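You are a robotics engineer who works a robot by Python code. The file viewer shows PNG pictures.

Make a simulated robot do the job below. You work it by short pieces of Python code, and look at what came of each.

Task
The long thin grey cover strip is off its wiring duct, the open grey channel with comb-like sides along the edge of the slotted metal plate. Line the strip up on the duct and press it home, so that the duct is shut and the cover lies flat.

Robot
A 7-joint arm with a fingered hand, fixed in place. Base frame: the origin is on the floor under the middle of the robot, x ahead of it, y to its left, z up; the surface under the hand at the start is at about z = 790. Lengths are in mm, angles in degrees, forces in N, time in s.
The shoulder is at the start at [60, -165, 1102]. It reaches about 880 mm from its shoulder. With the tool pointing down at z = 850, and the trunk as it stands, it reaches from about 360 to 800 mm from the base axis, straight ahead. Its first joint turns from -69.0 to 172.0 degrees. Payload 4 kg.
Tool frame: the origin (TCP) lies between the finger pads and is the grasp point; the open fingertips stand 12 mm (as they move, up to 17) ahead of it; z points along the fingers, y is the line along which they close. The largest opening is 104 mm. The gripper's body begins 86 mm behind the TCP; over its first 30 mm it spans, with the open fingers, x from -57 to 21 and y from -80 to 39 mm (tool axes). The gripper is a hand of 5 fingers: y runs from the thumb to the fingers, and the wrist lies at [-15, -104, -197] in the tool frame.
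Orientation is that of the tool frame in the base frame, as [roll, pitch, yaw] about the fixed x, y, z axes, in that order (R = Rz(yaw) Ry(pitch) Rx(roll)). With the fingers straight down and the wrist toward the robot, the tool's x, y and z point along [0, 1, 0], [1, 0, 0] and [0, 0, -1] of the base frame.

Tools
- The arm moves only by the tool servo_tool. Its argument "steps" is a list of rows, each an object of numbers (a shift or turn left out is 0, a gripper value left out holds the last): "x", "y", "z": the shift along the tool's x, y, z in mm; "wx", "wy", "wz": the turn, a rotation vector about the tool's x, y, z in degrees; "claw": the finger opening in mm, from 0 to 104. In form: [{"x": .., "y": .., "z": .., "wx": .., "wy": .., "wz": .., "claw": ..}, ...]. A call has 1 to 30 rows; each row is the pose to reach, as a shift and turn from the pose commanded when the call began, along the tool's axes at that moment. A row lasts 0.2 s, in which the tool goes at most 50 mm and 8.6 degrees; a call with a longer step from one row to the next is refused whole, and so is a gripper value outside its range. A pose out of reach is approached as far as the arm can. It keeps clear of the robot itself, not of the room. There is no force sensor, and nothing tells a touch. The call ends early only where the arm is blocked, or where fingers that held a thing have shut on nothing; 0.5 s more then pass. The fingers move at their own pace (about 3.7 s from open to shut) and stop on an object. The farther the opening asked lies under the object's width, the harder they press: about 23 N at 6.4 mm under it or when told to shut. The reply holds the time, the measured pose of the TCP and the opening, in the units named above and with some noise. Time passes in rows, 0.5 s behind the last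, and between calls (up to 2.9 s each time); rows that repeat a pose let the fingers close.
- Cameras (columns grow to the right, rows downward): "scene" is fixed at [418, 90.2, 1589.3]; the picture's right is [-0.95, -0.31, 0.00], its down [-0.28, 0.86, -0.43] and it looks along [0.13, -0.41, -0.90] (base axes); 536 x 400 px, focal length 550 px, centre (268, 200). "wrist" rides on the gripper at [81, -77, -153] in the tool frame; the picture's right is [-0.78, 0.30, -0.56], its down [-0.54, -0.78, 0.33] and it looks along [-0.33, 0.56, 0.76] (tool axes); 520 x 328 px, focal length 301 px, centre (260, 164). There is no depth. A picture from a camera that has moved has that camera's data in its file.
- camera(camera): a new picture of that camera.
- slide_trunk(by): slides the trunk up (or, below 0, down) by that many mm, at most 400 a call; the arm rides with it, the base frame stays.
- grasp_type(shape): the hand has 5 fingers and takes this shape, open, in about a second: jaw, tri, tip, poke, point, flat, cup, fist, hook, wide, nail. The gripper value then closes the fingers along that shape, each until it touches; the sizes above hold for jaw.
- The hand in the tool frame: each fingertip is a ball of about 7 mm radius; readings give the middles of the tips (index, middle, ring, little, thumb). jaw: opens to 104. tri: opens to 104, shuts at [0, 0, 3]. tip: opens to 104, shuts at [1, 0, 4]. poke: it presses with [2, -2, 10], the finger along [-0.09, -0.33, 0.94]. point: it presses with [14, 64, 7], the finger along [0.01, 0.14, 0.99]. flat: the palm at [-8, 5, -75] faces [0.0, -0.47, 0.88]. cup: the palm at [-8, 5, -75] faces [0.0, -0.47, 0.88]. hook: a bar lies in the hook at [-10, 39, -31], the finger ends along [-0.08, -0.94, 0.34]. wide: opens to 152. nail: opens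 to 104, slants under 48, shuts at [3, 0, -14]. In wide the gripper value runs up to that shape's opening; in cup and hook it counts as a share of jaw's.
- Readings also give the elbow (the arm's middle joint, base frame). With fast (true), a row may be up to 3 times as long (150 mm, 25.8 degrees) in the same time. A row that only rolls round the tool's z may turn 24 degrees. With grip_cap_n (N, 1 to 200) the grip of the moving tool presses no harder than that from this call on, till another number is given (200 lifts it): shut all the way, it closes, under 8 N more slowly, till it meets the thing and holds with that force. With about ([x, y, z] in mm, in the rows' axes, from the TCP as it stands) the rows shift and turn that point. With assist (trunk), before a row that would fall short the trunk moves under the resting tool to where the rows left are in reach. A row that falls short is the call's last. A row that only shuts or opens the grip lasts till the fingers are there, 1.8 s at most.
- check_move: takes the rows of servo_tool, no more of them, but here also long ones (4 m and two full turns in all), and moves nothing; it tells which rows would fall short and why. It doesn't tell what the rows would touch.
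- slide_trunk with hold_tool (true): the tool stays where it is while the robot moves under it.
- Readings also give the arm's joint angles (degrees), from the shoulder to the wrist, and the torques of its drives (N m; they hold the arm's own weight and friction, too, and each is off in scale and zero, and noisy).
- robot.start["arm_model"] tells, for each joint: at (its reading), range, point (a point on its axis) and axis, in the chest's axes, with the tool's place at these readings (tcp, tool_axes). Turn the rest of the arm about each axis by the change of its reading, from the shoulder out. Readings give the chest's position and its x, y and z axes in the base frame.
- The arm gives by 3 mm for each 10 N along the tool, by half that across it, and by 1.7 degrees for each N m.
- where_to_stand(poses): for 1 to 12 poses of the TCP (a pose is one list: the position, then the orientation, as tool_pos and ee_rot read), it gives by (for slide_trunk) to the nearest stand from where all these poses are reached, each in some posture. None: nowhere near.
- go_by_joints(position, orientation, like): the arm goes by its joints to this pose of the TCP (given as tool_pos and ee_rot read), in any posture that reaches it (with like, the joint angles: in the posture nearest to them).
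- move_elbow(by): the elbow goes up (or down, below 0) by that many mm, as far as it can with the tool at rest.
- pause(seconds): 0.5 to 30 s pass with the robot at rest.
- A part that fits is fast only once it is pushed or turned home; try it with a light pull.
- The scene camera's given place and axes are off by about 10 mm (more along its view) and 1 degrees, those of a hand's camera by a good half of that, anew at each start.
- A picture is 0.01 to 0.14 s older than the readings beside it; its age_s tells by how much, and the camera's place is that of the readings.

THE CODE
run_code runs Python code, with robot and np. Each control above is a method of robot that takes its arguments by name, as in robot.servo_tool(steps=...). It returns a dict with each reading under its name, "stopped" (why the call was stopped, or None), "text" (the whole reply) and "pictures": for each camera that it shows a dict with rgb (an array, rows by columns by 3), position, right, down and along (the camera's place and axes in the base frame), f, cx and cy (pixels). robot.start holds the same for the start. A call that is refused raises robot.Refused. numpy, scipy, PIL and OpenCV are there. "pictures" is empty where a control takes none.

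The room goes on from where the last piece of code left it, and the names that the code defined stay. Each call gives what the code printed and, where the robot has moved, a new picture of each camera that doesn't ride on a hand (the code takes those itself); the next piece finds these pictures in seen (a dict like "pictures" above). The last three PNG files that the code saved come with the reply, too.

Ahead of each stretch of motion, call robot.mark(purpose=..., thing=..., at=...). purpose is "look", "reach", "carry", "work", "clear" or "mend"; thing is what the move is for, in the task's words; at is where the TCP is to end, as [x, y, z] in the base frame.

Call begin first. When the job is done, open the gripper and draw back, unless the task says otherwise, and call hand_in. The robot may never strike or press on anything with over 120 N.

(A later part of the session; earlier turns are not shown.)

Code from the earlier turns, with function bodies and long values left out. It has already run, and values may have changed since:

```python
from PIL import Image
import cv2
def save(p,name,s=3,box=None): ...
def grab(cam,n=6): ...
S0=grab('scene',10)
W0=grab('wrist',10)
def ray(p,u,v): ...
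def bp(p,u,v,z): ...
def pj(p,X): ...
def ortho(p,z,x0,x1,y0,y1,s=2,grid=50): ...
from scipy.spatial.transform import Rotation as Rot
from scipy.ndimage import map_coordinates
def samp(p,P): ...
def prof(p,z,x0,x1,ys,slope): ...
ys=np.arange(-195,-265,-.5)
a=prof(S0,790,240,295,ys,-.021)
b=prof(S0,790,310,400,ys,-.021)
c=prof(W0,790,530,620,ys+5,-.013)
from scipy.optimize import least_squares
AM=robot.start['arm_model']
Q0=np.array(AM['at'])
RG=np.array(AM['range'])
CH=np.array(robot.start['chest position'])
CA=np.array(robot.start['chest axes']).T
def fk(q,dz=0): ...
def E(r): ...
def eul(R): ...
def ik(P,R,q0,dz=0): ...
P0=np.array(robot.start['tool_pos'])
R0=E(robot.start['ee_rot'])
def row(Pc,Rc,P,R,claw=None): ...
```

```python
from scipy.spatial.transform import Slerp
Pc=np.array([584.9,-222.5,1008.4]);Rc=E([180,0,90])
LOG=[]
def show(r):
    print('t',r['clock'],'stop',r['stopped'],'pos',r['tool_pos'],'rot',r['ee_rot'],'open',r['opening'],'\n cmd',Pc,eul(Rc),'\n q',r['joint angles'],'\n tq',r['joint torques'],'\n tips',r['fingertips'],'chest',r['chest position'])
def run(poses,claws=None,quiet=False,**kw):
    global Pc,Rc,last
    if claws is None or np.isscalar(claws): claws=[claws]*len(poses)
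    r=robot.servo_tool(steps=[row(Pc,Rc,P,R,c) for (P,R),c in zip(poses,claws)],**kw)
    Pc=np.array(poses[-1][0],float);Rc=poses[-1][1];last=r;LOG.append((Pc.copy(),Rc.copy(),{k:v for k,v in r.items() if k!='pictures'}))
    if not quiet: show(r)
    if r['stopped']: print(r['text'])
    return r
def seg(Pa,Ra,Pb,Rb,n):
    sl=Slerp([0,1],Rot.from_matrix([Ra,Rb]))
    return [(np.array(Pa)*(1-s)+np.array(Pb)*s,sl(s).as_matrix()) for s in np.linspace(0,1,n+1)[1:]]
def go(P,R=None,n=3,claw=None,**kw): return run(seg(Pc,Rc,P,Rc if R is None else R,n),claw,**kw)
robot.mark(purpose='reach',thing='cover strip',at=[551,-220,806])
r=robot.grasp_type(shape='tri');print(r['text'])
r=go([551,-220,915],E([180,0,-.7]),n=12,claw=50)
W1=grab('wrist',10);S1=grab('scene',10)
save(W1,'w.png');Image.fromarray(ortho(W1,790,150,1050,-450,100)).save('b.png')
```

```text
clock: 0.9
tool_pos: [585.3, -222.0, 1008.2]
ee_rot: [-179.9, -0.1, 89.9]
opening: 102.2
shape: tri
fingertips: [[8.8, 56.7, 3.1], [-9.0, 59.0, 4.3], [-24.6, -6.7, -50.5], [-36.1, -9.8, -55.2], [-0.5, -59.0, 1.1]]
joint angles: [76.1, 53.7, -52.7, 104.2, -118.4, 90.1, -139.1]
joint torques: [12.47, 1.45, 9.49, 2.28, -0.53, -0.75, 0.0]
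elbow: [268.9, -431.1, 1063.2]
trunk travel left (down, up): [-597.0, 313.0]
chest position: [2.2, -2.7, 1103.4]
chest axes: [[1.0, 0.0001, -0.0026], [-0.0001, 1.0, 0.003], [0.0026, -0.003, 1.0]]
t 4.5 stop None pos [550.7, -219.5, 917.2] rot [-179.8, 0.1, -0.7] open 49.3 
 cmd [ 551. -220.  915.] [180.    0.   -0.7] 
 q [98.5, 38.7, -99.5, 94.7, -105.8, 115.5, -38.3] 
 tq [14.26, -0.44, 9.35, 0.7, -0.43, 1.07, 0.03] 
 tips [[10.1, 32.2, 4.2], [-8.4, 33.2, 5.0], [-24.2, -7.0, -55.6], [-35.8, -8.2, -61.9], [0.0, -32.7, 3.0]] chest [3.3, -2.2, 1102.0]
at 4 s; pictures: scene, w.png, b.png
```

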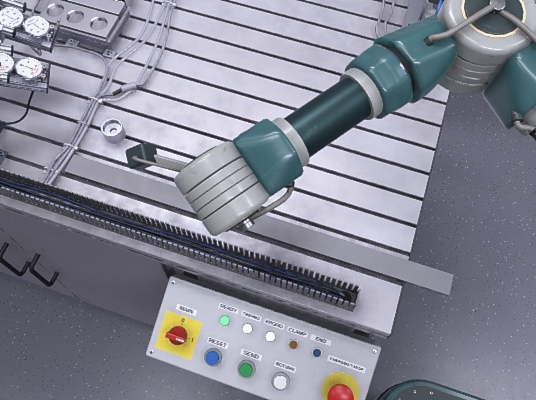

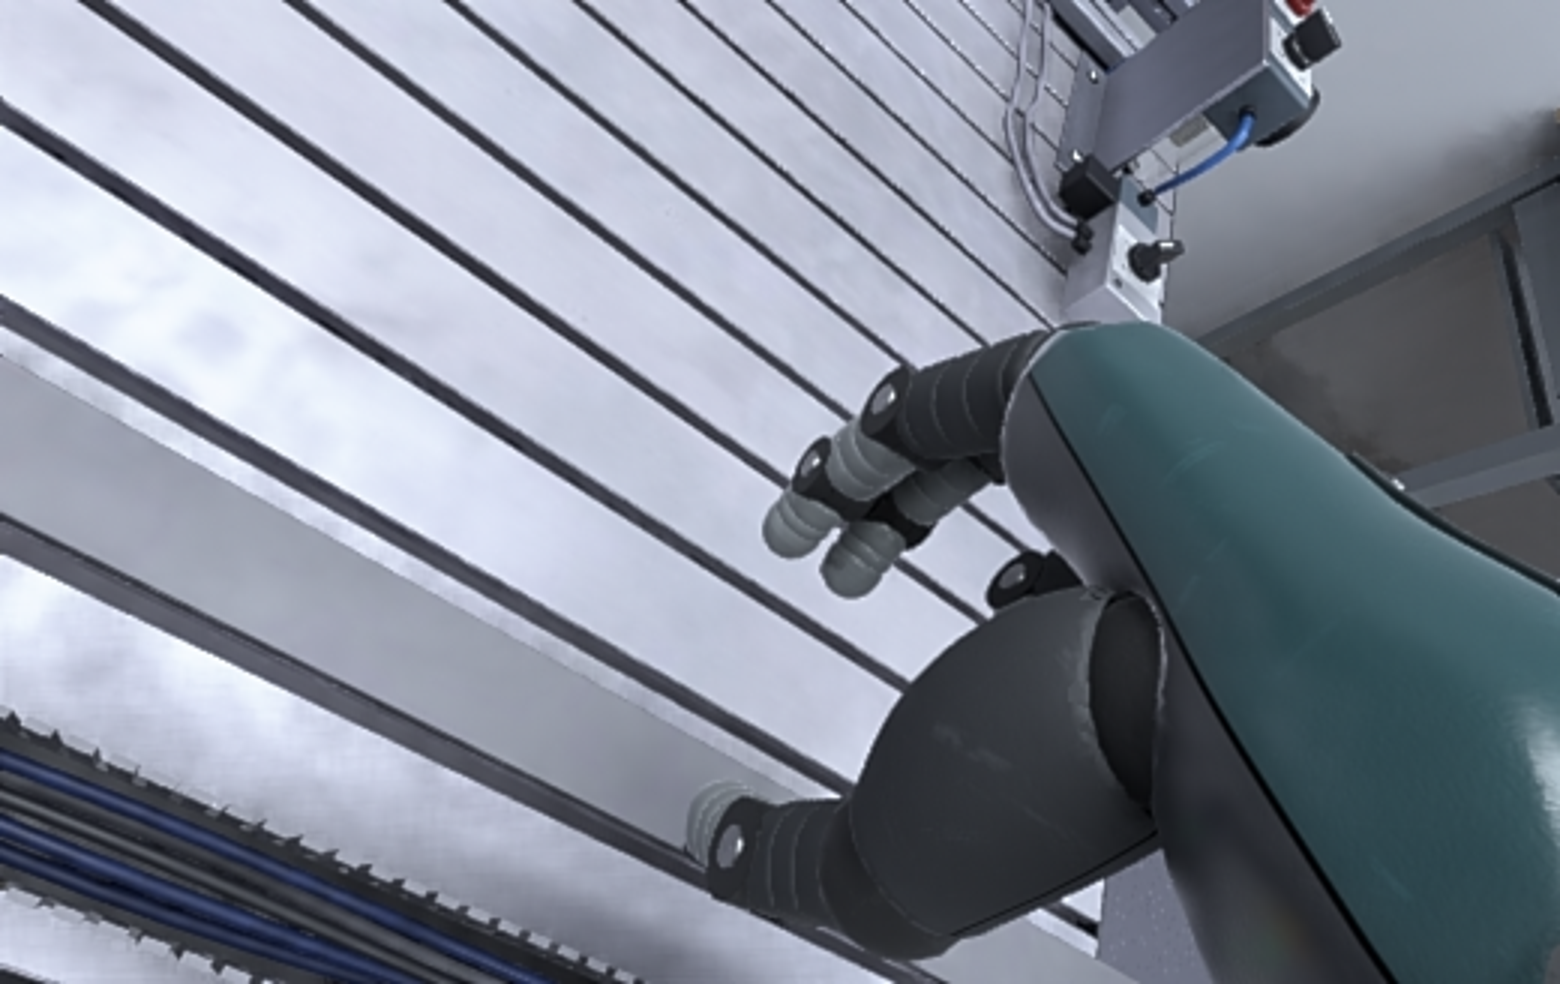

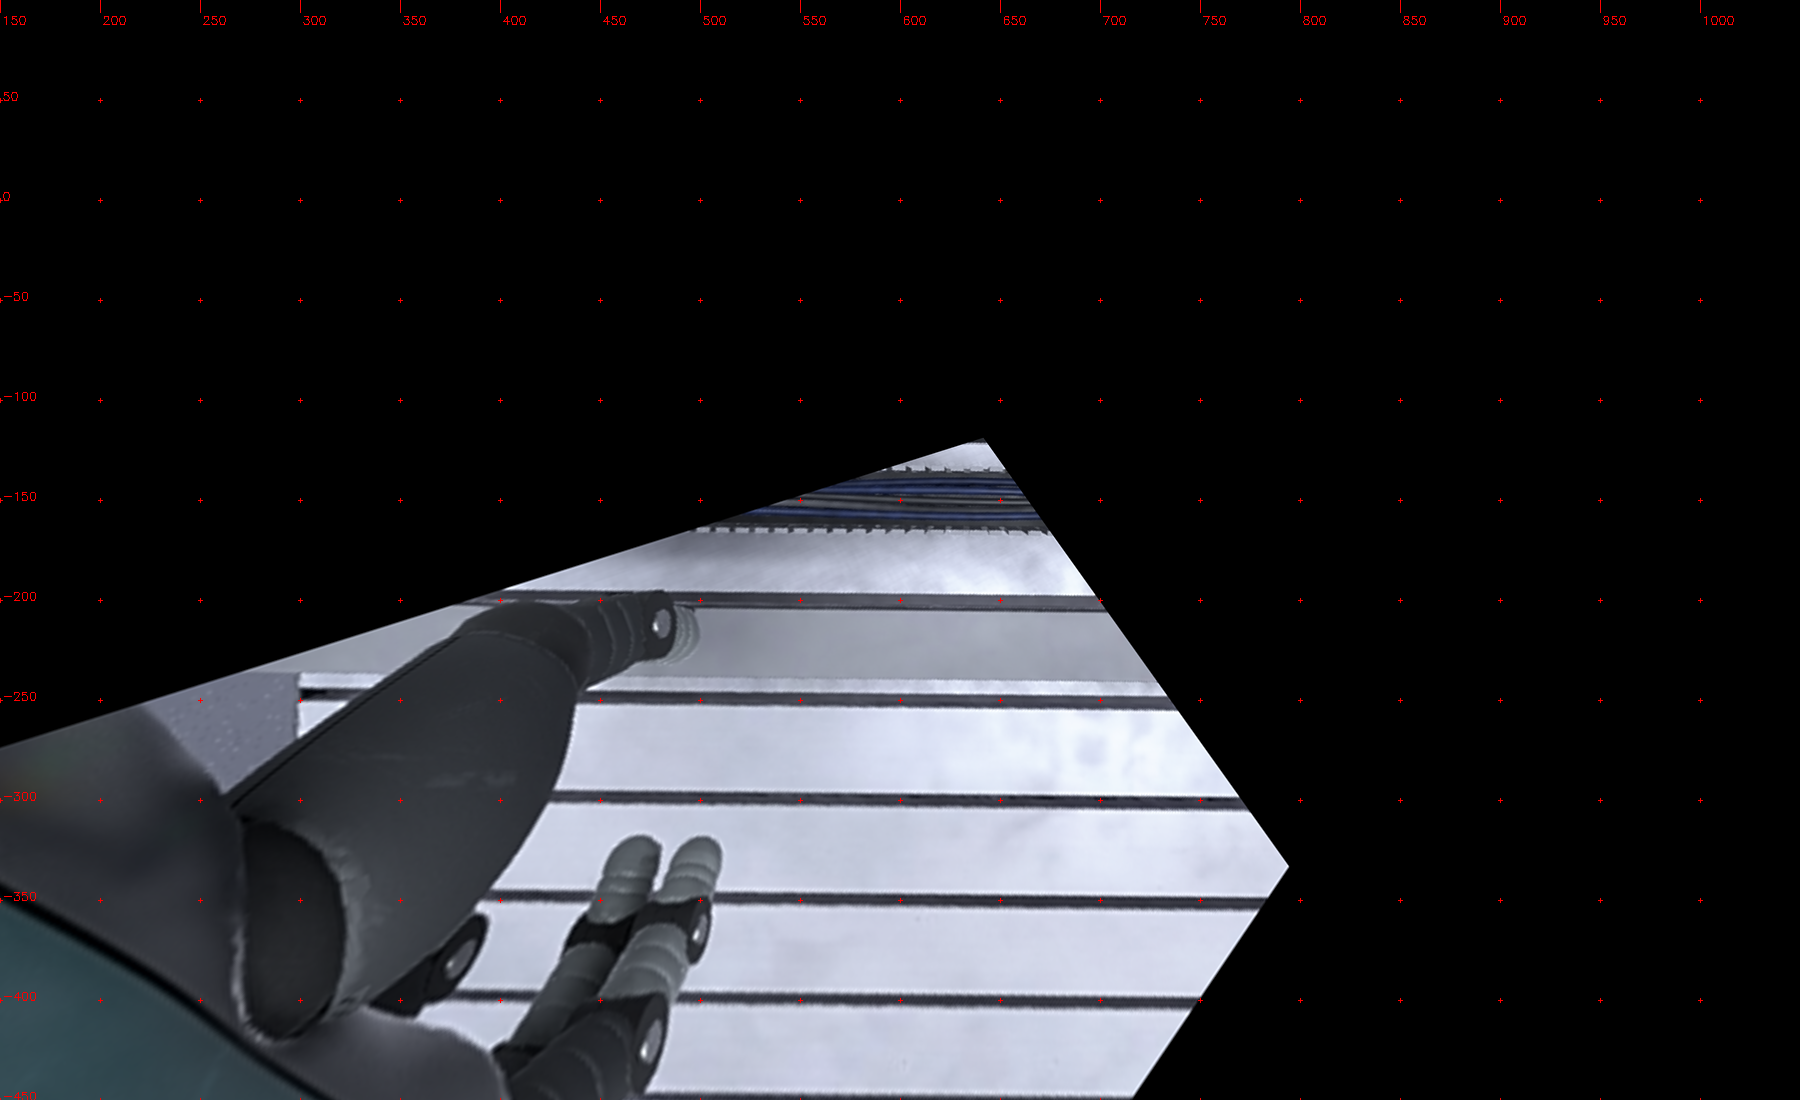

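```python
def edge(p,z,x,y,sign,hw=10,win=3,slope=-.013):
    ys=np.arange(y-win-1,y+win+1,.1);a=prof(p,z,x-hw,x+hw,ys,slope);g=np.gradient(a)*sign*10
    i=np.argmax(g[10:-10])+10
    lo=i;hi=i
    while lo>0 and g[lo-1]>.4*g[i]:lo-=1
    while hi<len(g)-1 and g[hi+1]>.4*g[i]:hi+=1
    w=g[lo:hi+1]-.4*g[i];return (ys[lo:hi+1]*w).sum()/w.sum(),g[i]
def slots(p,spec,y0,slope,z=790,pitch=50):
    out=[]
    for k,xs in spec.items():
        for x in xs:
            y=y0-pitch*k+slope*(x-550)
            a,ga=edge(p,z,x,y+3.3,1,slope=slope);b,gb=edge(p,z,x,y-3.3,-1,slope=slope)
            if min(ga,gb)>12 and 5.3<a-b<7.8: out.append((k,pj(p,[x,(a+b)/2,z]),x,(a+b)/2,a-b))
    return out
o0=slots(W0,{1:range(540,860,25),2:range(560,790,25),3:list(range(630,790,25))+[950,975,1000],4:[740,765,1040,1065]},-249.5,-.013)
o1=slots(W1,{1:[318]+list(range(470,715,25)),2:range(450,750,25),3:[415]+list(range(530,765,25)),4:range(520,730,25),5:range(520,700,25),6:range(480,660,25)},-249.3,-.013)
os_=slots(S0,{1:range(320,860,30),2:range(320,790,30),3:list(range(320,520,30))+[630,660,690,770,800],4:list(range(320,520,30))+[800],5:range(320,480,30)},-260,-.021,pitch=49.7)
def adj(p,d):
    M=np.stack([p['right'],p['down'],p['along']],1);U,_,V=np.linalg.svd(M);M=U@V
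    q=dict(p);q['position']=p['position']+M@d[:3];M=M@Rot.from_rotvec(np.radians(d[3:6])).as_matrix()
    q['right'],q['down'],q['along']=M.T;return q
def res(p,o,z,y0,sl,pitch):
    r=[]
    for k,uv,*_ in o:
        X=bp(p,*uv,z);r.append(X[1]-(y0-pitch*(k-1)+sl*(X[0]-550)))
    return np.array(r)
o0=slots(W0,{1:range(540,860,25),2:range(560,790,25),3:list(range(630,790,25))+[950,975,1000],4:[740,765,1040,1065]},-199.5,-.013)
o1=slots(W1,{1:[318]+list(range(470,715,25)),2:range(450,750,25),3:[415]+list(range(530,765,25)),4:range(520,730,25),5:range(520,700,25),6:range(480,660,25)},-199.3,-.013)
os_=slots(S0,{1:range(320,860,30),2:range(320,790,30),3:list(range(320,520,30))+[630,660,690,770,800],4:list(range(320,520,30))+[800],5:range(320,480,30)},-210.3,-.021,pitch=49.7)
print(len(o0),len(o1),len(os_))
print(res(W0,o0,790,-249.4,-.013,50));print(res(W1,o1,790,-249.4,-.013,50))
def f(v):
    return np.r_[res(adj(W0,v[:6]),o0,*v[6:10])/.15,res(adj(W1,v[:6]),o1,*v[6:10])/.15,v[:3]/4,v[3:6]/.5,(v[9]-50)/.3]
s=least_squares(f,np.r_[np.zeros(6),790,-249.4,-.013,50]);print(s.x,np.degrees(s.x[8]),np.std(s.fun),np.sqrt(np.diag(np.linalg.inv(s.jac.T@s.jac))))
# fingertip overlay
r=robot.camera(camera='wrist');print(r['text'])
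Pm=np.array(last['tool_pos']);Rm=E(last['ee_rot'])
im=cv2.resize(W1['rgb'].astype(np.uint8),None,fx=6,fy=6,interpolation=cv2.INTER_CUBIC)
for t in last['fingertips']:
    X=Pm+Rm@t;uv=pj(W1,X)*6;cv2.circle(im,tuple(uv.astype(int)),int(7*301*6/((X-W1['position'])@W1['along'])),(255,0,0),1)
Image.fromarray(im[800:1900,1200:2200]).save('c.png')
```

```text
37 50 60
[-0.   -0.07 -0.16 -0.13 -0.21 -0.25 -0.27 -0.3  -0.38 -0.33 -0.5  -0.54 -0.54  0.18  0.14  0.08  0.06  0.03 -0.08 -0.14 -0.27 -0.31 -0.49  0.28  0.16  0.05
  0.03 -0.14 -0.27 -0.2  -0.71 -0.58 -0.94  0.08 -0.07 -1.62 -1.54]
[-0.61 -0.24 -0.19 -0.21 -0.03  0.02  0.04  0.1   0.14  0.2   0.25 -0.1  -0.07 -0.05  0.13  0.21  0.23  0.23  0.31  0.33  0.44  0.39  0.45 -0.02  0.19  0.25
  0.33  0.4   0.32  0.31  0.38  0.45  0.45  0.54  0.14  0.23  0.24  0.32  0.26  0.36  0.26  0.44  0.49 -0.08 -0.11  0.1   0.12  0.23  0.36  0.32]
[  -0.36   -1.05    0.2    -0.32   -0.31   -0.12  786.02 -249.28   -0.01   50.1 ] -0.6726860481080078 0.5301404031790526 [3.78 1.66 3.95 0.27 0.16 0.38 4.19 2.85 0.01 0.18]
taken
at 4 s; pictures: c.png
```

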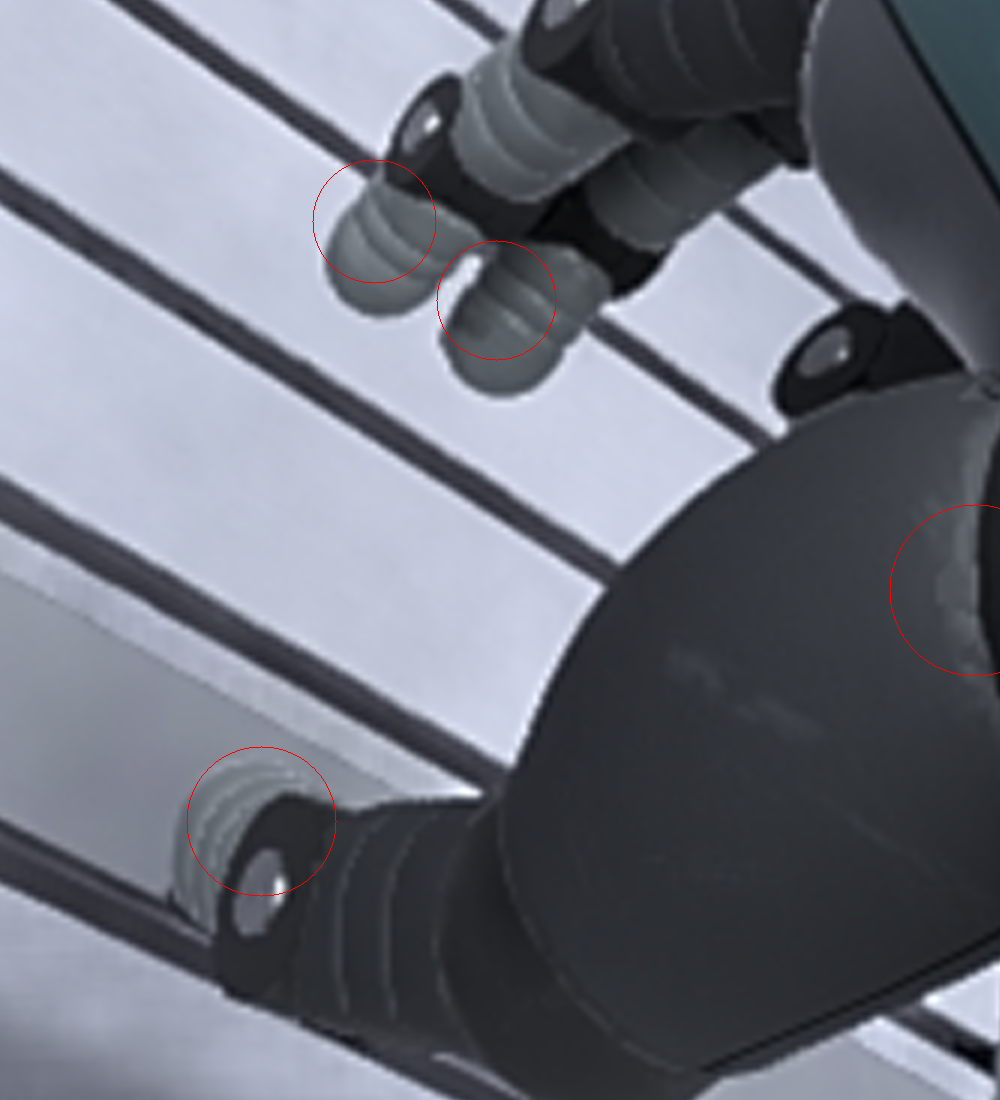

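```python
print(W1['position'],Rm.T@(W1['position']-Pm),Rc.T@(W1['position']-Pc),[Rm.T@W1[k] for k in('right','down','along')],last['pictures'].keys())
print([robot.camera(camera='wrist')['pictures']['wrist']['position'] for _ in range(4)])
np.set_printoptions(precision=4)
R0=E(robot.start['ee_rot']);P0=np.array(robot.start['tool_pos'])
print(R0.T@(W0['position']-P0),[R0.T@W0[k] for k in('right','down','along')],[Rm.T@W1[k] for k in('right','down','along')])
WT=dict(W1);WT['position']=np.array([81,-77,-153.])
for k in('right','down','along'): WT[k]=(Rm.T@W1[k]+R0.T@W0[k])/2
np.set_printoptions(precision=2)
tips=np.array(last['fingertips'])[[0,1,4]];tuv=np.array([[263.7,177],[283.5,189.8],[242.5,272.1]])
print(pj(WT,tips)-tuv)
def f(v):
    A=adj(adj(W0,v[:6]),v[10:16]);B=adj(adj(W1,v[:6]),v[16:22])
    return np.r_[res(A,o0,*v[6:10])/.15,res(B,o1,*v[6:10])/.15,v[:3]/4,v[3:6]/.5,(v[9]-50)/.05,((pj(adj(WT,v[:6]),tips)-tuv)/np.array([[1],[1],[2]])).ravel(),v[10:22]/np.tile([.5,.5,.5,.07,.07,.07],2)]
s=least_squares(f,np.r_[np.zeros(6),790,-249.4,-.013,50,np.zeros(12)]);print(s.x,np.degrees(s.x[8]),np.std(s.fun),np.sqrt(np.diag(np.linalg.inv(s.jac.T@s.jac))))
v=s.x;A=adj(adj(W0,v[:6]),v[10:16]);B=adj(adj(W1,v[:6]),v[16:22]);ZP=v[6]
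for p in (A,B):
  for x in (550,600,650,680): print(x,edge(p,ZP+8,x,v[7]+45.5+v[8]*(x-550),-1),edge(p,ZP+8,x,v[7]+12.5+v[8]*(x-550),-1))
```

```text
[ 632.8 -143.2 1067.5] [  80.9   -77.82 -150.17] [  80.86  -77.79 -152.5 ] [array([-0.78,  0.3 , -0.56]), array([-0.54, -0.78,  0.33]), array([-0.33,  0.56,  0.76])] dict_keys([])
[array([ 632.8, -143.2, 1067.5]), array([ 632.8, -143.2, 1067.5]), array([ 632.8, -143.2, 1067.5]), array([ 632.8, -143.2, 1067.5])]
[  82.3308  -76.6071 -151.0231] [array([-0.7763,  0.2961, -0.5565]), array([-0.535 , -0.7764,  0.3332]), array([-0.3334,  0.5563,  0.761 ])] [array([-0.7758,  0.2968, -0.557 ]), array([-0.5362, -0.7753,  0.3336]), array([-0.3327,  0.5574,  0.7605])]
[[-3.88 -4.64]
 [-3.45 -4.35]
 [-1.67 -0.32]]
[  -0.61   -1.68   -4.94    0.19   -0.51   -0.83  791.19 -247.43    0.     50.      0.41    0.41    0.34   -0.04   -0.01   -0.05   -0.11    0.45   -0.48
   -0.02    0.03    0.04] 0.232936802392671 0.5750225240570545 [0.64 0.95 2.72 0.24 0.16 0.32 2.24 1.34 0.01 0.05 0.46 0.48 0.45 0.06 0.06 0.06 0.48 0.47 0.44 0.06 0.06 0.06]
550 (np.float64(-200.38788757548588), np.float64(77.15592882878468)) (np.float64(-234.27428711487832), np.float64(37.795224370010345))
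600 (np.float64(-200.22263390017753), np.float64(77.09710962048987)) (np.float64(-233.99314486445883), np.float64(44.260522761198615))
650 (np.float64(-200.01389248637173), np.float64(73.02838500366953)) (np.float64(-233.7089444422978), np.float64(36.18465764287848))
680 (np.float64(-199.94432423546812), np.float64(66.91266184374143)) (np.float64(-233.579005409292), np.float64(38.282103687114386))
550 (np.float64(-200.40848459387382), np.float64(90.00654376341757)) (np.float64(-234.36271160472288), np.float64(25.93452161025425))
600 (np.float64(-200.0953611842433), np.float64(98.49426151873743)) (np.float64(-233.9909483663487), np.float64(39.822901601261975))
650 (np.float64(-199.98381788281998), np.float64(104.53556939592275)) (np.float64(-233.7120235219742), np.float64(58.35761444256178))
680 (np.float64(-199.84216389679008), np.float64(107.90203220429966)) (np.float64(-233.5272375062258), np.float64(83.2482740046386))
at 4 s; pictures: none, as the robot has not moved
```

```python
r=go([551,-218,812],E([180,0,-.3]),n=5,claw=46)
W2=grab('wrist',10);S2=grab('scene',10);r2=r
print(W2['position'])
save(W2,'w.png');save(W2,'c.png',7,(170,140,340,310))
```

```text
t 5.9 stop None pos [550.7, -216.3, 810.6] rot [-180.0, 0.1, -0.3] open 46.4 
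 cmd [ 551. -218.  812.] [180.    0.   -0.3] 
 q [96.5, 35.0, -115.0, 92.6, -105.4, 99.9, -32.0] 
 tq [14.52, 0.12, 8.41, 0.66, -0.5, 0.91, 0.07] 
 tips [[9.2, 30.1, 4.0], [-9.1, 29.8, 4.4], [-25.0, -7.8, -56.3], [-36.9, -7.2, -61.0], [-0.4, -30.7, 2.6]] chest [3.6, -2.0, 1102.4]
[ 634.1 -140.5  963. ]
at 6 s; pictures: scene, w.png, c.png
```

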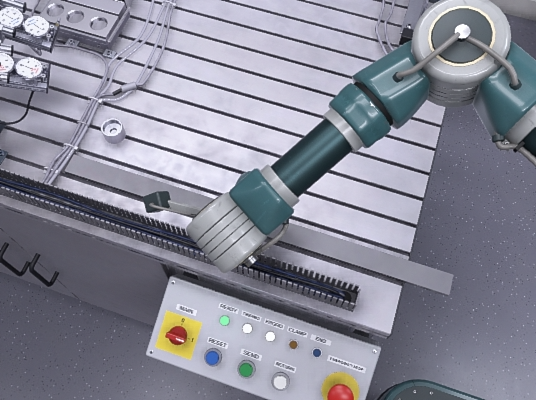

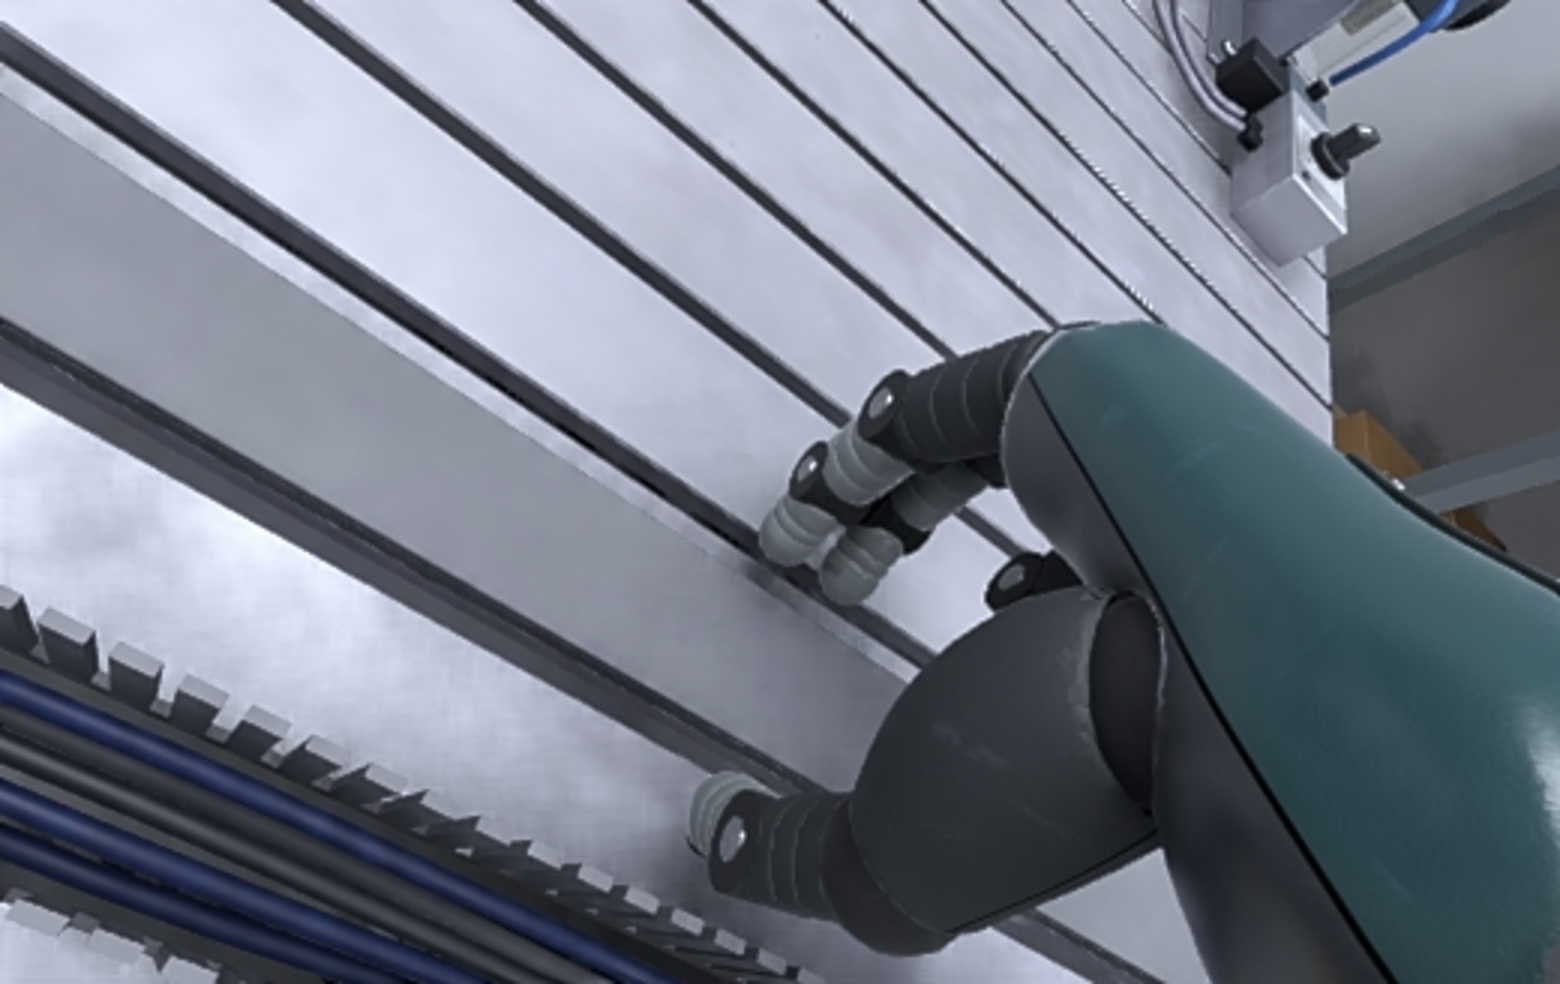

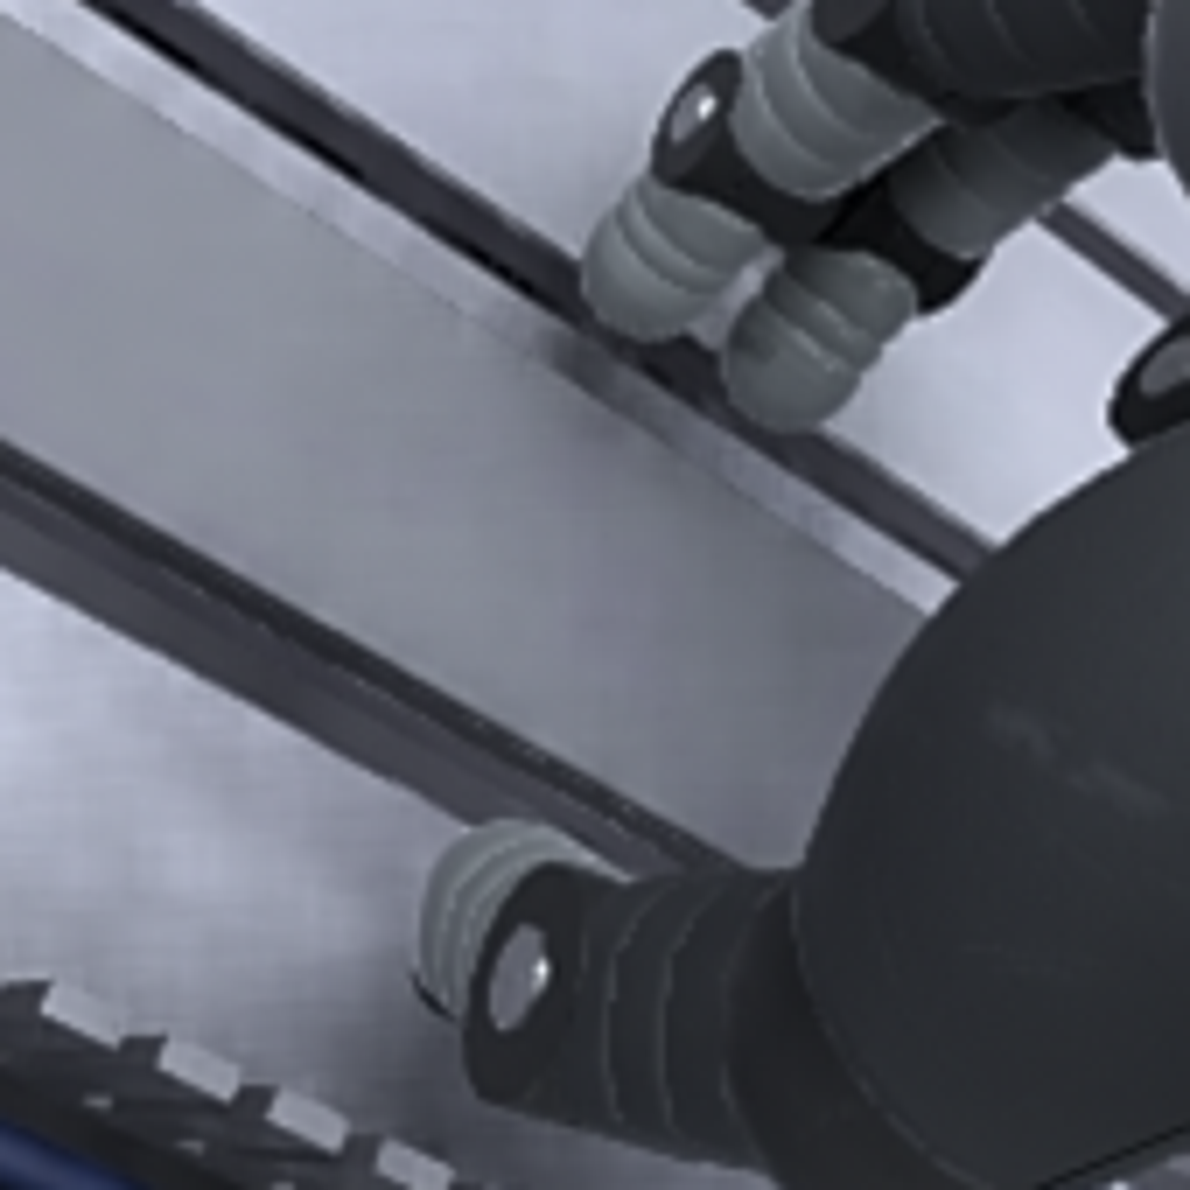

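```python
C=adj(W2,v[:6])
o2=slots(C,{1:range(575,700,20),2:range(560,700,20),3:range(510,660,20),4:range(470,630,20),5:range(430,590,20)},v[7]+50,v[8],z=v[6])
print(len(o2),res(C,o2,*v[6:10]))
tips=np.r_[np.array(LOG[0][2]['fingertips'])[[0,1,4]],np.array(r2['fingertips'])[[0,1,4]]]
tuv=np.array([[263.7,177],[283.5,189.8],[242.5,272.1],[170+648/7,140+275/7],[170+789/7,140+365/7],[170+508/7,140+908/7]])
def cams(v): return [adj(adj(W,v[:6]),v[10+6*i:16+6*i]) for i,W in enumerate((W0,W1,W2))]
def f(v):
    return np.r_[np.concatenate([res(c,o,*v[6:10])/.15 for c,o in zip(cams(v),(o0,o1,o2))]),v[:3]/4,v[3:6]/.5,(v[9]-50)/.05,((pj(adj(WT,v[:6]),tips)-tuv)/np.array([[1.5],[1.5],[3]]*2)).ravel(),v[10:]/np.tile([.7,.7,.7,.07,.07,.07],3)]
s=least_squares(f,np.r_[v,np.zeros(6)]);v=s.x;print(v,np.degrees(v[8]),np.std(s.fun),np.sqrt(np.diag(np.linalg.inv(s.jac.T@s.jac)))[:10]);print(pj(adj(WT,v[:6]),tips)-tuv)
A,B,C=cams(v);ZP=v[6];SL=v[8];Y0=v[7]
for p in (A,B,C):
  print(p['position'])
  for x in (570,610,650): 
    a=edge(p,ZP+8,x,Y0+47+SL*(x-550),-1,slope=SL)[0];b=edge(p,ZP+8,x,Y0+13+SL*(x-550),-1,slope=SL)[0];print(x,round(a,2),round(b,2),round(a-b,2),round((a+b)/2,2))
ys=np.arange(-125,-205,-.5)
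pr=[prof(p,ZP,x0,x1,ys+SL*((x0+x1)/2-550),SL) for p,x0,x1 in ((A,550,700),(B,600,650),(C,610,650),(C,550,600))]
for i,y in enumerate(ys): print(y,[int(a[i]) for a in pr],end='; ')
Image.fromarray(ortho(C,ZP+34,520,680,-190,-120,s=10,grid=10)).save('b.png')
```

```text
18 [-1.06 -1.05 -0.97 -1.17 -1.16 -1.17 -1.18 -0.83 -0.91 -0.73 -0.7  -0.86 -0.47 -0.46 -0.56 -0.53 -0.53 -0.51]
[  -0.2    -1.55   -3.77    0.11   -0.49   -0.68  789.96 -248.49    0.     50.01    0.65    0.7     0.62   -0.04   -0.01   -0.04   -0.13    0.09    0.17
   -0.02    0.04    0.02   -0.01    0.65   -1.03    0.01   -0.02    0.01] 0.06397550952611544 0.5934864710505438 [0.65 0.98 2.83 0.24 0.16 0.33 2.32 1.41 0.01 0.05]
[[-1.12 -1.96]
 [-1.2  -1.72]
 [ 0.39  0.39]
 [ 0.25 -1.22]
 [-0.45  0.14]
 [ 2.39 -0.3 ]]
[ 507.76 -139.15 1162.64]
570 -201.38 -235.37 34.0 -218.38
610 -201.38 -235.13 33.75 -218.26
650 -201.35 -235.05 33.7 -218.2
[ 635.06 -142.27 1070.54]
570 -201.4 -235.35 33.95 -218.37
610 -201.27 -235.14 33.87 -218.21
650 -201.29 -235.05 33.75 -218.17
[ 636.36 -138.5   966.84]
570 -200.95 -238.66 37.71 -219.8
610 -200.93 -234.92 33.99 -217.93
650 -200.96 -234.84 33.89 -217.9
-125.0 [187, 186, 172, 42]; -125.5 [185, 185, 171, 42]; -126.0 [184, 183, 170, 42]; -126.5 [182, 182, 168, 42]; -127.0 [181, 180, 167, 42]; -127.5 [179, 179, 165, 42]; -128.0 [177, 177, 164, 43]; -128.5 [176, 176, 156, 43]; -129.0 [176, 175, 151, 43]; -129.5 [177, 176, 147, 43]; -130.0 [179, 174, 138, 43]; -130.5 [175, 170, 121, 44]; -131.0 [163, 162, 121, 44]; -131.5 [150, 152, 65, 44]; -132.0 [142, 149, 65, 45]; -132.5 [138, 103, 54, 45]; -133.0 [124, 65, 54, 46]; -133.5 [99, 60, 54, 46]; -134.0 [77, 61, 54, 46]; -134.5 [68, 62, 55, 47]; -135.0 [69, 64, 32, 47]; -135.5 [68, 58, 32, 47]; -136.0 [64, 41, 44, 47]; -136.5 [58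, 38, 59, 48]; -137.0 [56, 50, 64, 49]; -137.5 [59, 65, 49, 50]; -138.0 [63, 66, 32, 50]; -138.5 [63, 52, 22, 49]; -139.0 [59, 34, 29, 46]; -139.5 [55, 24, 38, 49]; -140.0 [52, 31, 39, 50]; -140.5 [50, 41, 49, 51]; -141.0 [48, 49, 65, 56]; -141.5 [52, 67, 79, 61]; -142.0 [64, 85, 78, 60]; -142.5 [78, 89, 60, 56]; -143.0 [83, 72, 44, 50]; -143.5 [73, 49, 37, 45]; -144.0 [58, 43, 71, 49]; -144.5 [50, 61, 70, 47]; -145.0 [51, 68, 67, 49]; -145.5 [55, 56, 40, 59]; -146.0 [57, 40, 34, 65]; -146.5 [56, 43, 50, 63]; -147.0 [59, 64, 69, 55]; -147.5 [67, 82, 83, 47]; -148.0 [74, 85, 77, 47]; -148.5 [74, 65, 53, 55]; -149.0 [66, 42, 35, 63]; -149.5 [61, 34, 34, 66]; -150.0 [62, 39, 42, 66]; -150.5 [67, 45, 49, 63]; -151.0 [71, 52, 56, 53]; -151.5 [72, 60, 62, 39]; -152.0 [69, 68, 62, 33]; -152.5 [62, 67, 53, 36]; -153.0 [56, 54, 39, 46]; -153.5 [56, 40, 36, 59]; -154.0 [62, 45, 49, 68]; -154.5 [71, 63, 65, 70]; -155.0 [75, 80, 80, 62]; -155.5 [70, 84, 81, 49]; -156.0 [61, 68, 64, 38]; -156.5 [54, 47, 46, 34]; -157.0 [54, 40, 38, 37]; -157.5 [59, 53, 58, 37]; -158.0 [64, 60, 60, 36]; -158.5 [66, 58, 60, 36]; -159.0 [66, 58, 59, 37]; -159.5 [63, 56, 38, 42]; -160.0 [57, 55, 44, 51]; -160.5 [53, 62, 60, 56]; -161.0 [58, 63, 59, 50]; -161.5 [76, 58, 58, 49]; -162.0 [104, 87, 64, 52]; -162.5 [128, 146, 83, 54]; -163.0 [142, 168, 87, 55]; -163.5 [150, 166, 88, 56]; -164.0 [161, 166, 89, 59]; -164.5 [174, 170, 125, 99]; -165.0 [183, 177, 164, 129]; -165.5 [187, 179, 163, 127]; -166.0 [187, 180, 167, 132]; -166.5 [187, 181, 168, 140]; -167.0 [187, 183, 172, 144]; -167.5 [188, 185, 194, 139]; -168.0 [189, 187, 196, 138]; -168.5 [190, 189, 195, 140]; -169.0 [191, 190, 195, 141]; -169.5 [192, 192, 196, 142]; -170.0 [193, 193, 197, 143]; -170.5 [194, 193, 198, 144]; -171.0 [195, 194, 200, 145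]; -171.5 [195, 195, 201, 146]; -172.0 [196, 196, 203, 147]; -172.5 [197, 198, 203, 148]; -173.0 [198, 199, 204, 150]; -173.5 [199, 200, 205, 151]; -174.0 [200, 201, 207, 153]; -174.5 [202, 202, 209, 155]; -175.0 [203, 204, 211, 156]; -175.5 [204, 205, 211, 157]; -176.0 [205, 207, 212, 158]; -176.5 [206, 208, 213, 159]; -177.0 [207, 209, 214, 160]; -177.5 [208, 210, 215, 162]; -178.0 [209, 212, 216, 163]; -178.5 [210, 213, 217, 164]; -179.0 [211, 215, 218, 165]; -179.5 [211, 216, 219, 166]; -180.0 [212, 218, 220, 167]; -180.5 [213, 220, 220, 168]; -181.0 [214, 222, 220, 169]; -181.5 [216, 223, 220, 170]; -182.0 [217, 225, 221, 170]; -182.5 [218, 226, 221, 170]; -183.0 [218, 226, 222, 169]; -183.5 [219, 227, 222, 168]; -184.0 [219, 228, 222, 167]; -184.5 [220, 228, 222, 166]; -185.0 [220, 228, 222, 165]; -185.5 [220, 228, 222, 164]; -186.0 [221, 229, 223, 164]; -186.5 [221, 229, 223, 163]; -187.0 [222, 230, 223, 163]; -187.5 [222, 230, 223, 163]; -188.0 [223, 231, 223, 163]; -188.5 [223, 230, 223, 163]; -189.0 [222, 230, 224, 163]; -189.5 [223, 230, 224, 163]; -190.0 [223, 230, 224, 164]; -190.5 [224, 230, 224, 164]; -191.0 [224, 230, 223, 165]; -191.5 [226, 231, 223, 165]; -192.0 [227, 231, 222, 165]; -192.5 [229, 231, 222, 165]; -193.0 [234, 232, 223, 168]; -193.5 [238, 237, 230, 172]; -194.0 [228, 236, 188, 138]; -194.5 [196, 186, 98, 81]; -195.0 [149, 116, 77, 64]; -195.5 [109, 88, 83, 68]; -196.0 [90, 91, 83, 69]; -196.5 [88, 96, 83, 69]; -197.0 [91, 96, 83, 69]; -197.5 [94, 96, 83, 69]; -198.0 [96, 96, 84, 69]; -198.5 [97, 97, 74, 64]; -199.0 [97, 99, 64, 61]; -199.5 [98, 98, 65, 62]; -200.0 [96, 92, 67, 63]; -200.5 [89, 90, 72, 66]; -201.0 [79, 91, 65, 59]; -201.5 [71, 78, 49, 44]; -202.0 [77, 60, 49, 42]; -202.5 [102, 66, 53, 47]; -203.0 [138, 107, 55, 49]; -203.5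 [167, 156, 59, 58]; -204.0 [181, 177, 104, 102]; -204.5 [182, 175, 148, 138];
at 6 s; pictures: b.png
```

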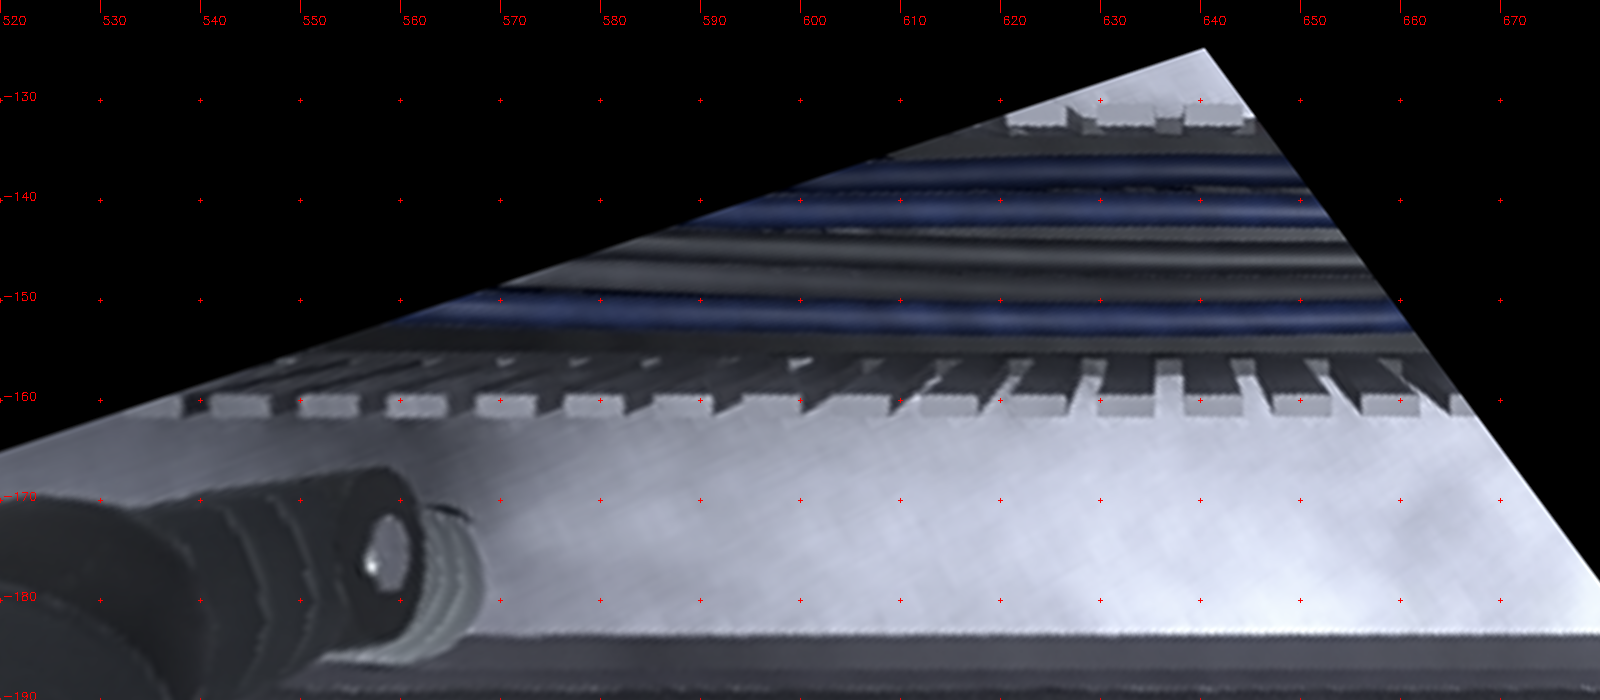

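```python
DV=v[:6].copy();VC=v.copy()
r=go([551,-218.3,801.3],E([180,0,0.1]),n=3,claw=41)
def fitcam(W,spec,it=2):
    c=adj(W,DV);d=np.zeros(6)
    for _ in range(it):
        o=slots(adj(c,d),spec,Y0+50,SL,z=ZP)
        s=least_squares(lambda d:np.r_[res(adj(c,d),o,ZP,Y0,SL,50)/.12,d/[1,1,1,.08,.08,.08]],d,loss='soft_l1');d=s.x
    print('fit n',len(o),'rms',np.std(s.fun[:-6])*.12,'d',d,'pos',adj(c,d)['position'])
    return adj(c,d)
W3=grab('wrist',10)
sp={1:range(575,700,20),2:range(560,700,20),3:range(510,660,20),4:range(470,630,20),5:range(430,590,20)}
C2=fitcam(W2,sp);C3=fitcam(W3,sp);print(W2['position'],W3['position'])
save(W3,'c.png',7,(170,140,340,310))
```

```text
t 7.0 stop None pos [551.0, -215.8, 802.0] rot [-179.9, 0.2, 0.2] open 41.0 
 cmd [ 551.  -218.3  801.3] [180.    0.    0.1] 
 q [95.5, 34.7, -115.4, 92.0, -106.3, 98.8, -32.2] 
 tq [14.48, 0.1, 8.05, 0.16, -0.42, 0.66, -0.04] 
 tips [[9.5, 26.7, 4.3], [-9.3, 28.1, 3.6], [-25.0, -7.8, -56.3], [-35.7, -7.3, -61.7], [0.9, -27.8, 2.9]] chest [3.0, -2.1, 1102.5]
fit n 19 rms 0.1148192784873358 d [-0.04  0.59 -1.08  0.01 -0.03 -0.01] pos [ 636.43 -138.51  966.89]
fit n 16 rms 0.1347147362570939 d [-0.18  0.6  -0.5  -0.01 -0.06 -0.03] pos [ 635.42 -138.06  957.97]
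[ 634.1 -140.5  963. ] [ 633.2 -139.8  954.6]
at 7 s; pictures: scene, c.png
```

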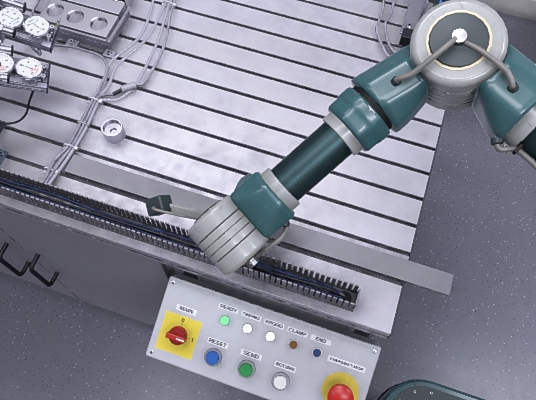

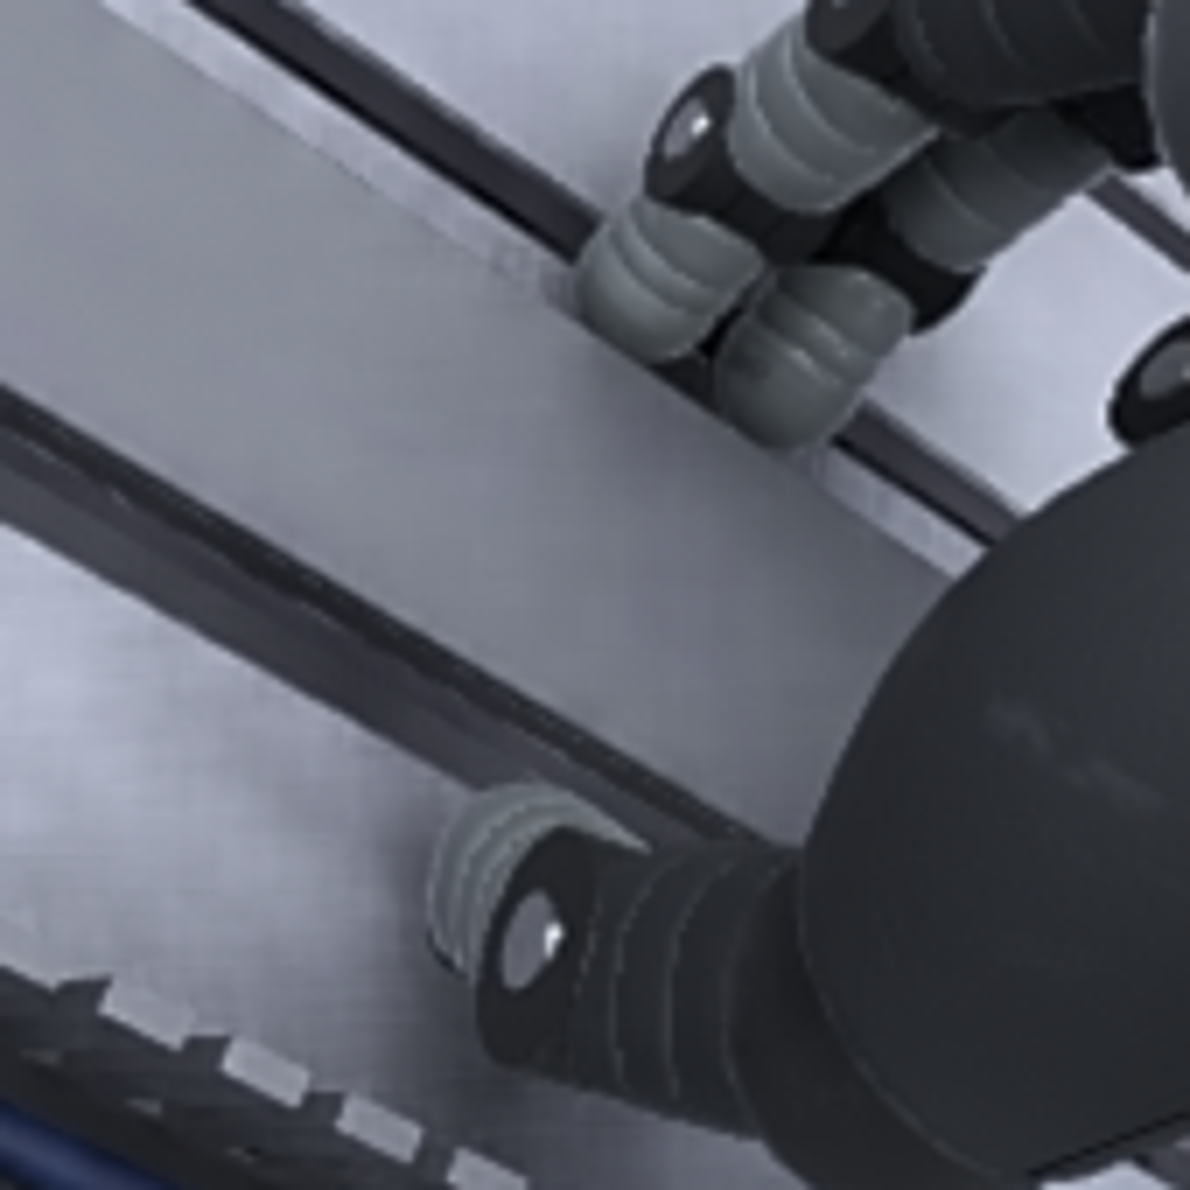

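```python
r=run([(np.array([551,-219.3,801.3]),Rc)]*4,[33,26,26,26])
W4=grab('wrist',10);S4=grab('scene',10);C4=fitcam(W4,sp);PG=Pc.copy();RGs=Rc.copy()
save(W4,'c.png',7,(170,140,340,310))
def edgex(p,z,x,y,sign,hw=8,win=4):
    xs=np.arange(x-win-1,x+win+1,.1);ys=np.arange(y-hw,y+hw,.3);X,Y=np.meshgrid(xs,ys)
    a=samp(p,np.stack([X,Y,np.full_like(X,z)],-1)).mean(0);g=np.gradient(a)*sign*10
    i=np.argmax(g[10:-10])+10;lo=hi=i
    while lo>0 and g[lo-1]>.4*g[i]:lo-=1
    while hi<len(g)-1 and g[hi+1]>.4*g[i]:hi+=1
    w=g[lo:hi+1]-.4*g[i];return (xs[lo:hi+1]*w).sum()/w.sum(),g[i]
print('plate near edge (wrist)',edgex(B,ZP,300,-260,1,hw=5),edgex(C,ZP,300,-500,1,hw=15,win=8))
xe=edgex(B,ZP,300,-260,1,hw=5)[0]
oe=[pj(S0,[edgex(S0,790,301,y,1)[0],y,790]) for y in (-145,-165,-185,-280,-330,-380,-430,-480,-530)]
def fs(d):
    c=adj(S0,d);return np.r_[res(c,os_,ZP,Y0,SL,50)/.15,[(bp(c,*u,ZP)[0]-xe+SL*(bp(c,*u,ZP)[1]+260))/.4 for u in oe],d/[8,8,12,1,1,1]]
s=least_squares(fs,np.zeros(6),loss='soft_l1');DS=s.x;print(DS,np.std(s.fun),np.sqrt(np.diag(np.linalg.inv(s.jac.T@s.jac))),s.fun[-15:])
SC=adj(S0,DS);print(SC['position'])
print('strip near',edgex(SC,ZP+7.8,234,-218,1,win=6),'far',edgex(SC,ZP+7.8,871,-218,-1,win=5),'far wrist',edgex(A,ZP+7.8,871,-218,-1,win=5))
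Image.fromarray(np.vstack([ortho(SC,ZP+7.8,820,1020,-260,-110,s=5,grid=10),ortho(A,ZP+7.8,820,1020,-260,-110,s=5,grid=10)])).save('a.png')
Image.fromarray(np.vstack([ortho(p,ZP+34,x,x+340,-175,-115,s=5,grid=20) for p,x in ((SC,350),(A,350),(C,350),(SC,680),(A,680))])).save('b.png')
```

```text
t 8.6 stop None pos [551.7, -217.3, 803.6] rot [-179.7, -0.1, 0.2] open 28.4 
 cmd [ 551.  -219.3  801.3] [180.    0.    0.1] 
 q [95.7, 34.9, -115.3, 92.1, -106.2, 98.8, -32.3] 
 tq [12.5, -0.42, 7.24, 1.2, 0.04, 0.24, -0.1] 
 tips [[9.3, 20.5, 2.9], [-8.7, 21.6, 2.5], [-24.6, -6.5, -65.5], [-37.0, -6.3, -70.4], [-0.4, -17.8, 2.6]] chest [2.1, -3.5, 1101.5]
fit n 19 rms 0.1256437570673893 d [ 0.25  0.2  -2.18 -0.02 -0.05  0.04] pos [ 636.75 -139.98  959.33]
plate near edge (wrist) (np.float64(300.26877321052154), np.float64(56.80788535732859)) (np.float64(299.4151991639021), np.float64(27.51661940378682))
[-7.7   9.8  -6.03  0.04  0.25 -1.07] 0.3474960614986834 [1.45 4.05 2.28 0.25 0.08 0.04] [ 0.15  0.07  0.11  0.05 -0.04 -0.13 -0.1  -0.13  0.01 -0.96  1.23 -0.5   0.04  0.25 -1.07]
[ 421.77  103.47 1590.48]
strip near (np.float64(231.67545191203507), np.float64(33.595710107675814)) far (np.float64(868.6512055195559), np.float64(44.673598869402156)) far wrist (np.float64(875.8255778064379), np.float64(37.06956171528134))
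at 9 s; pictures: scene, c.png, a.png, b.png
```

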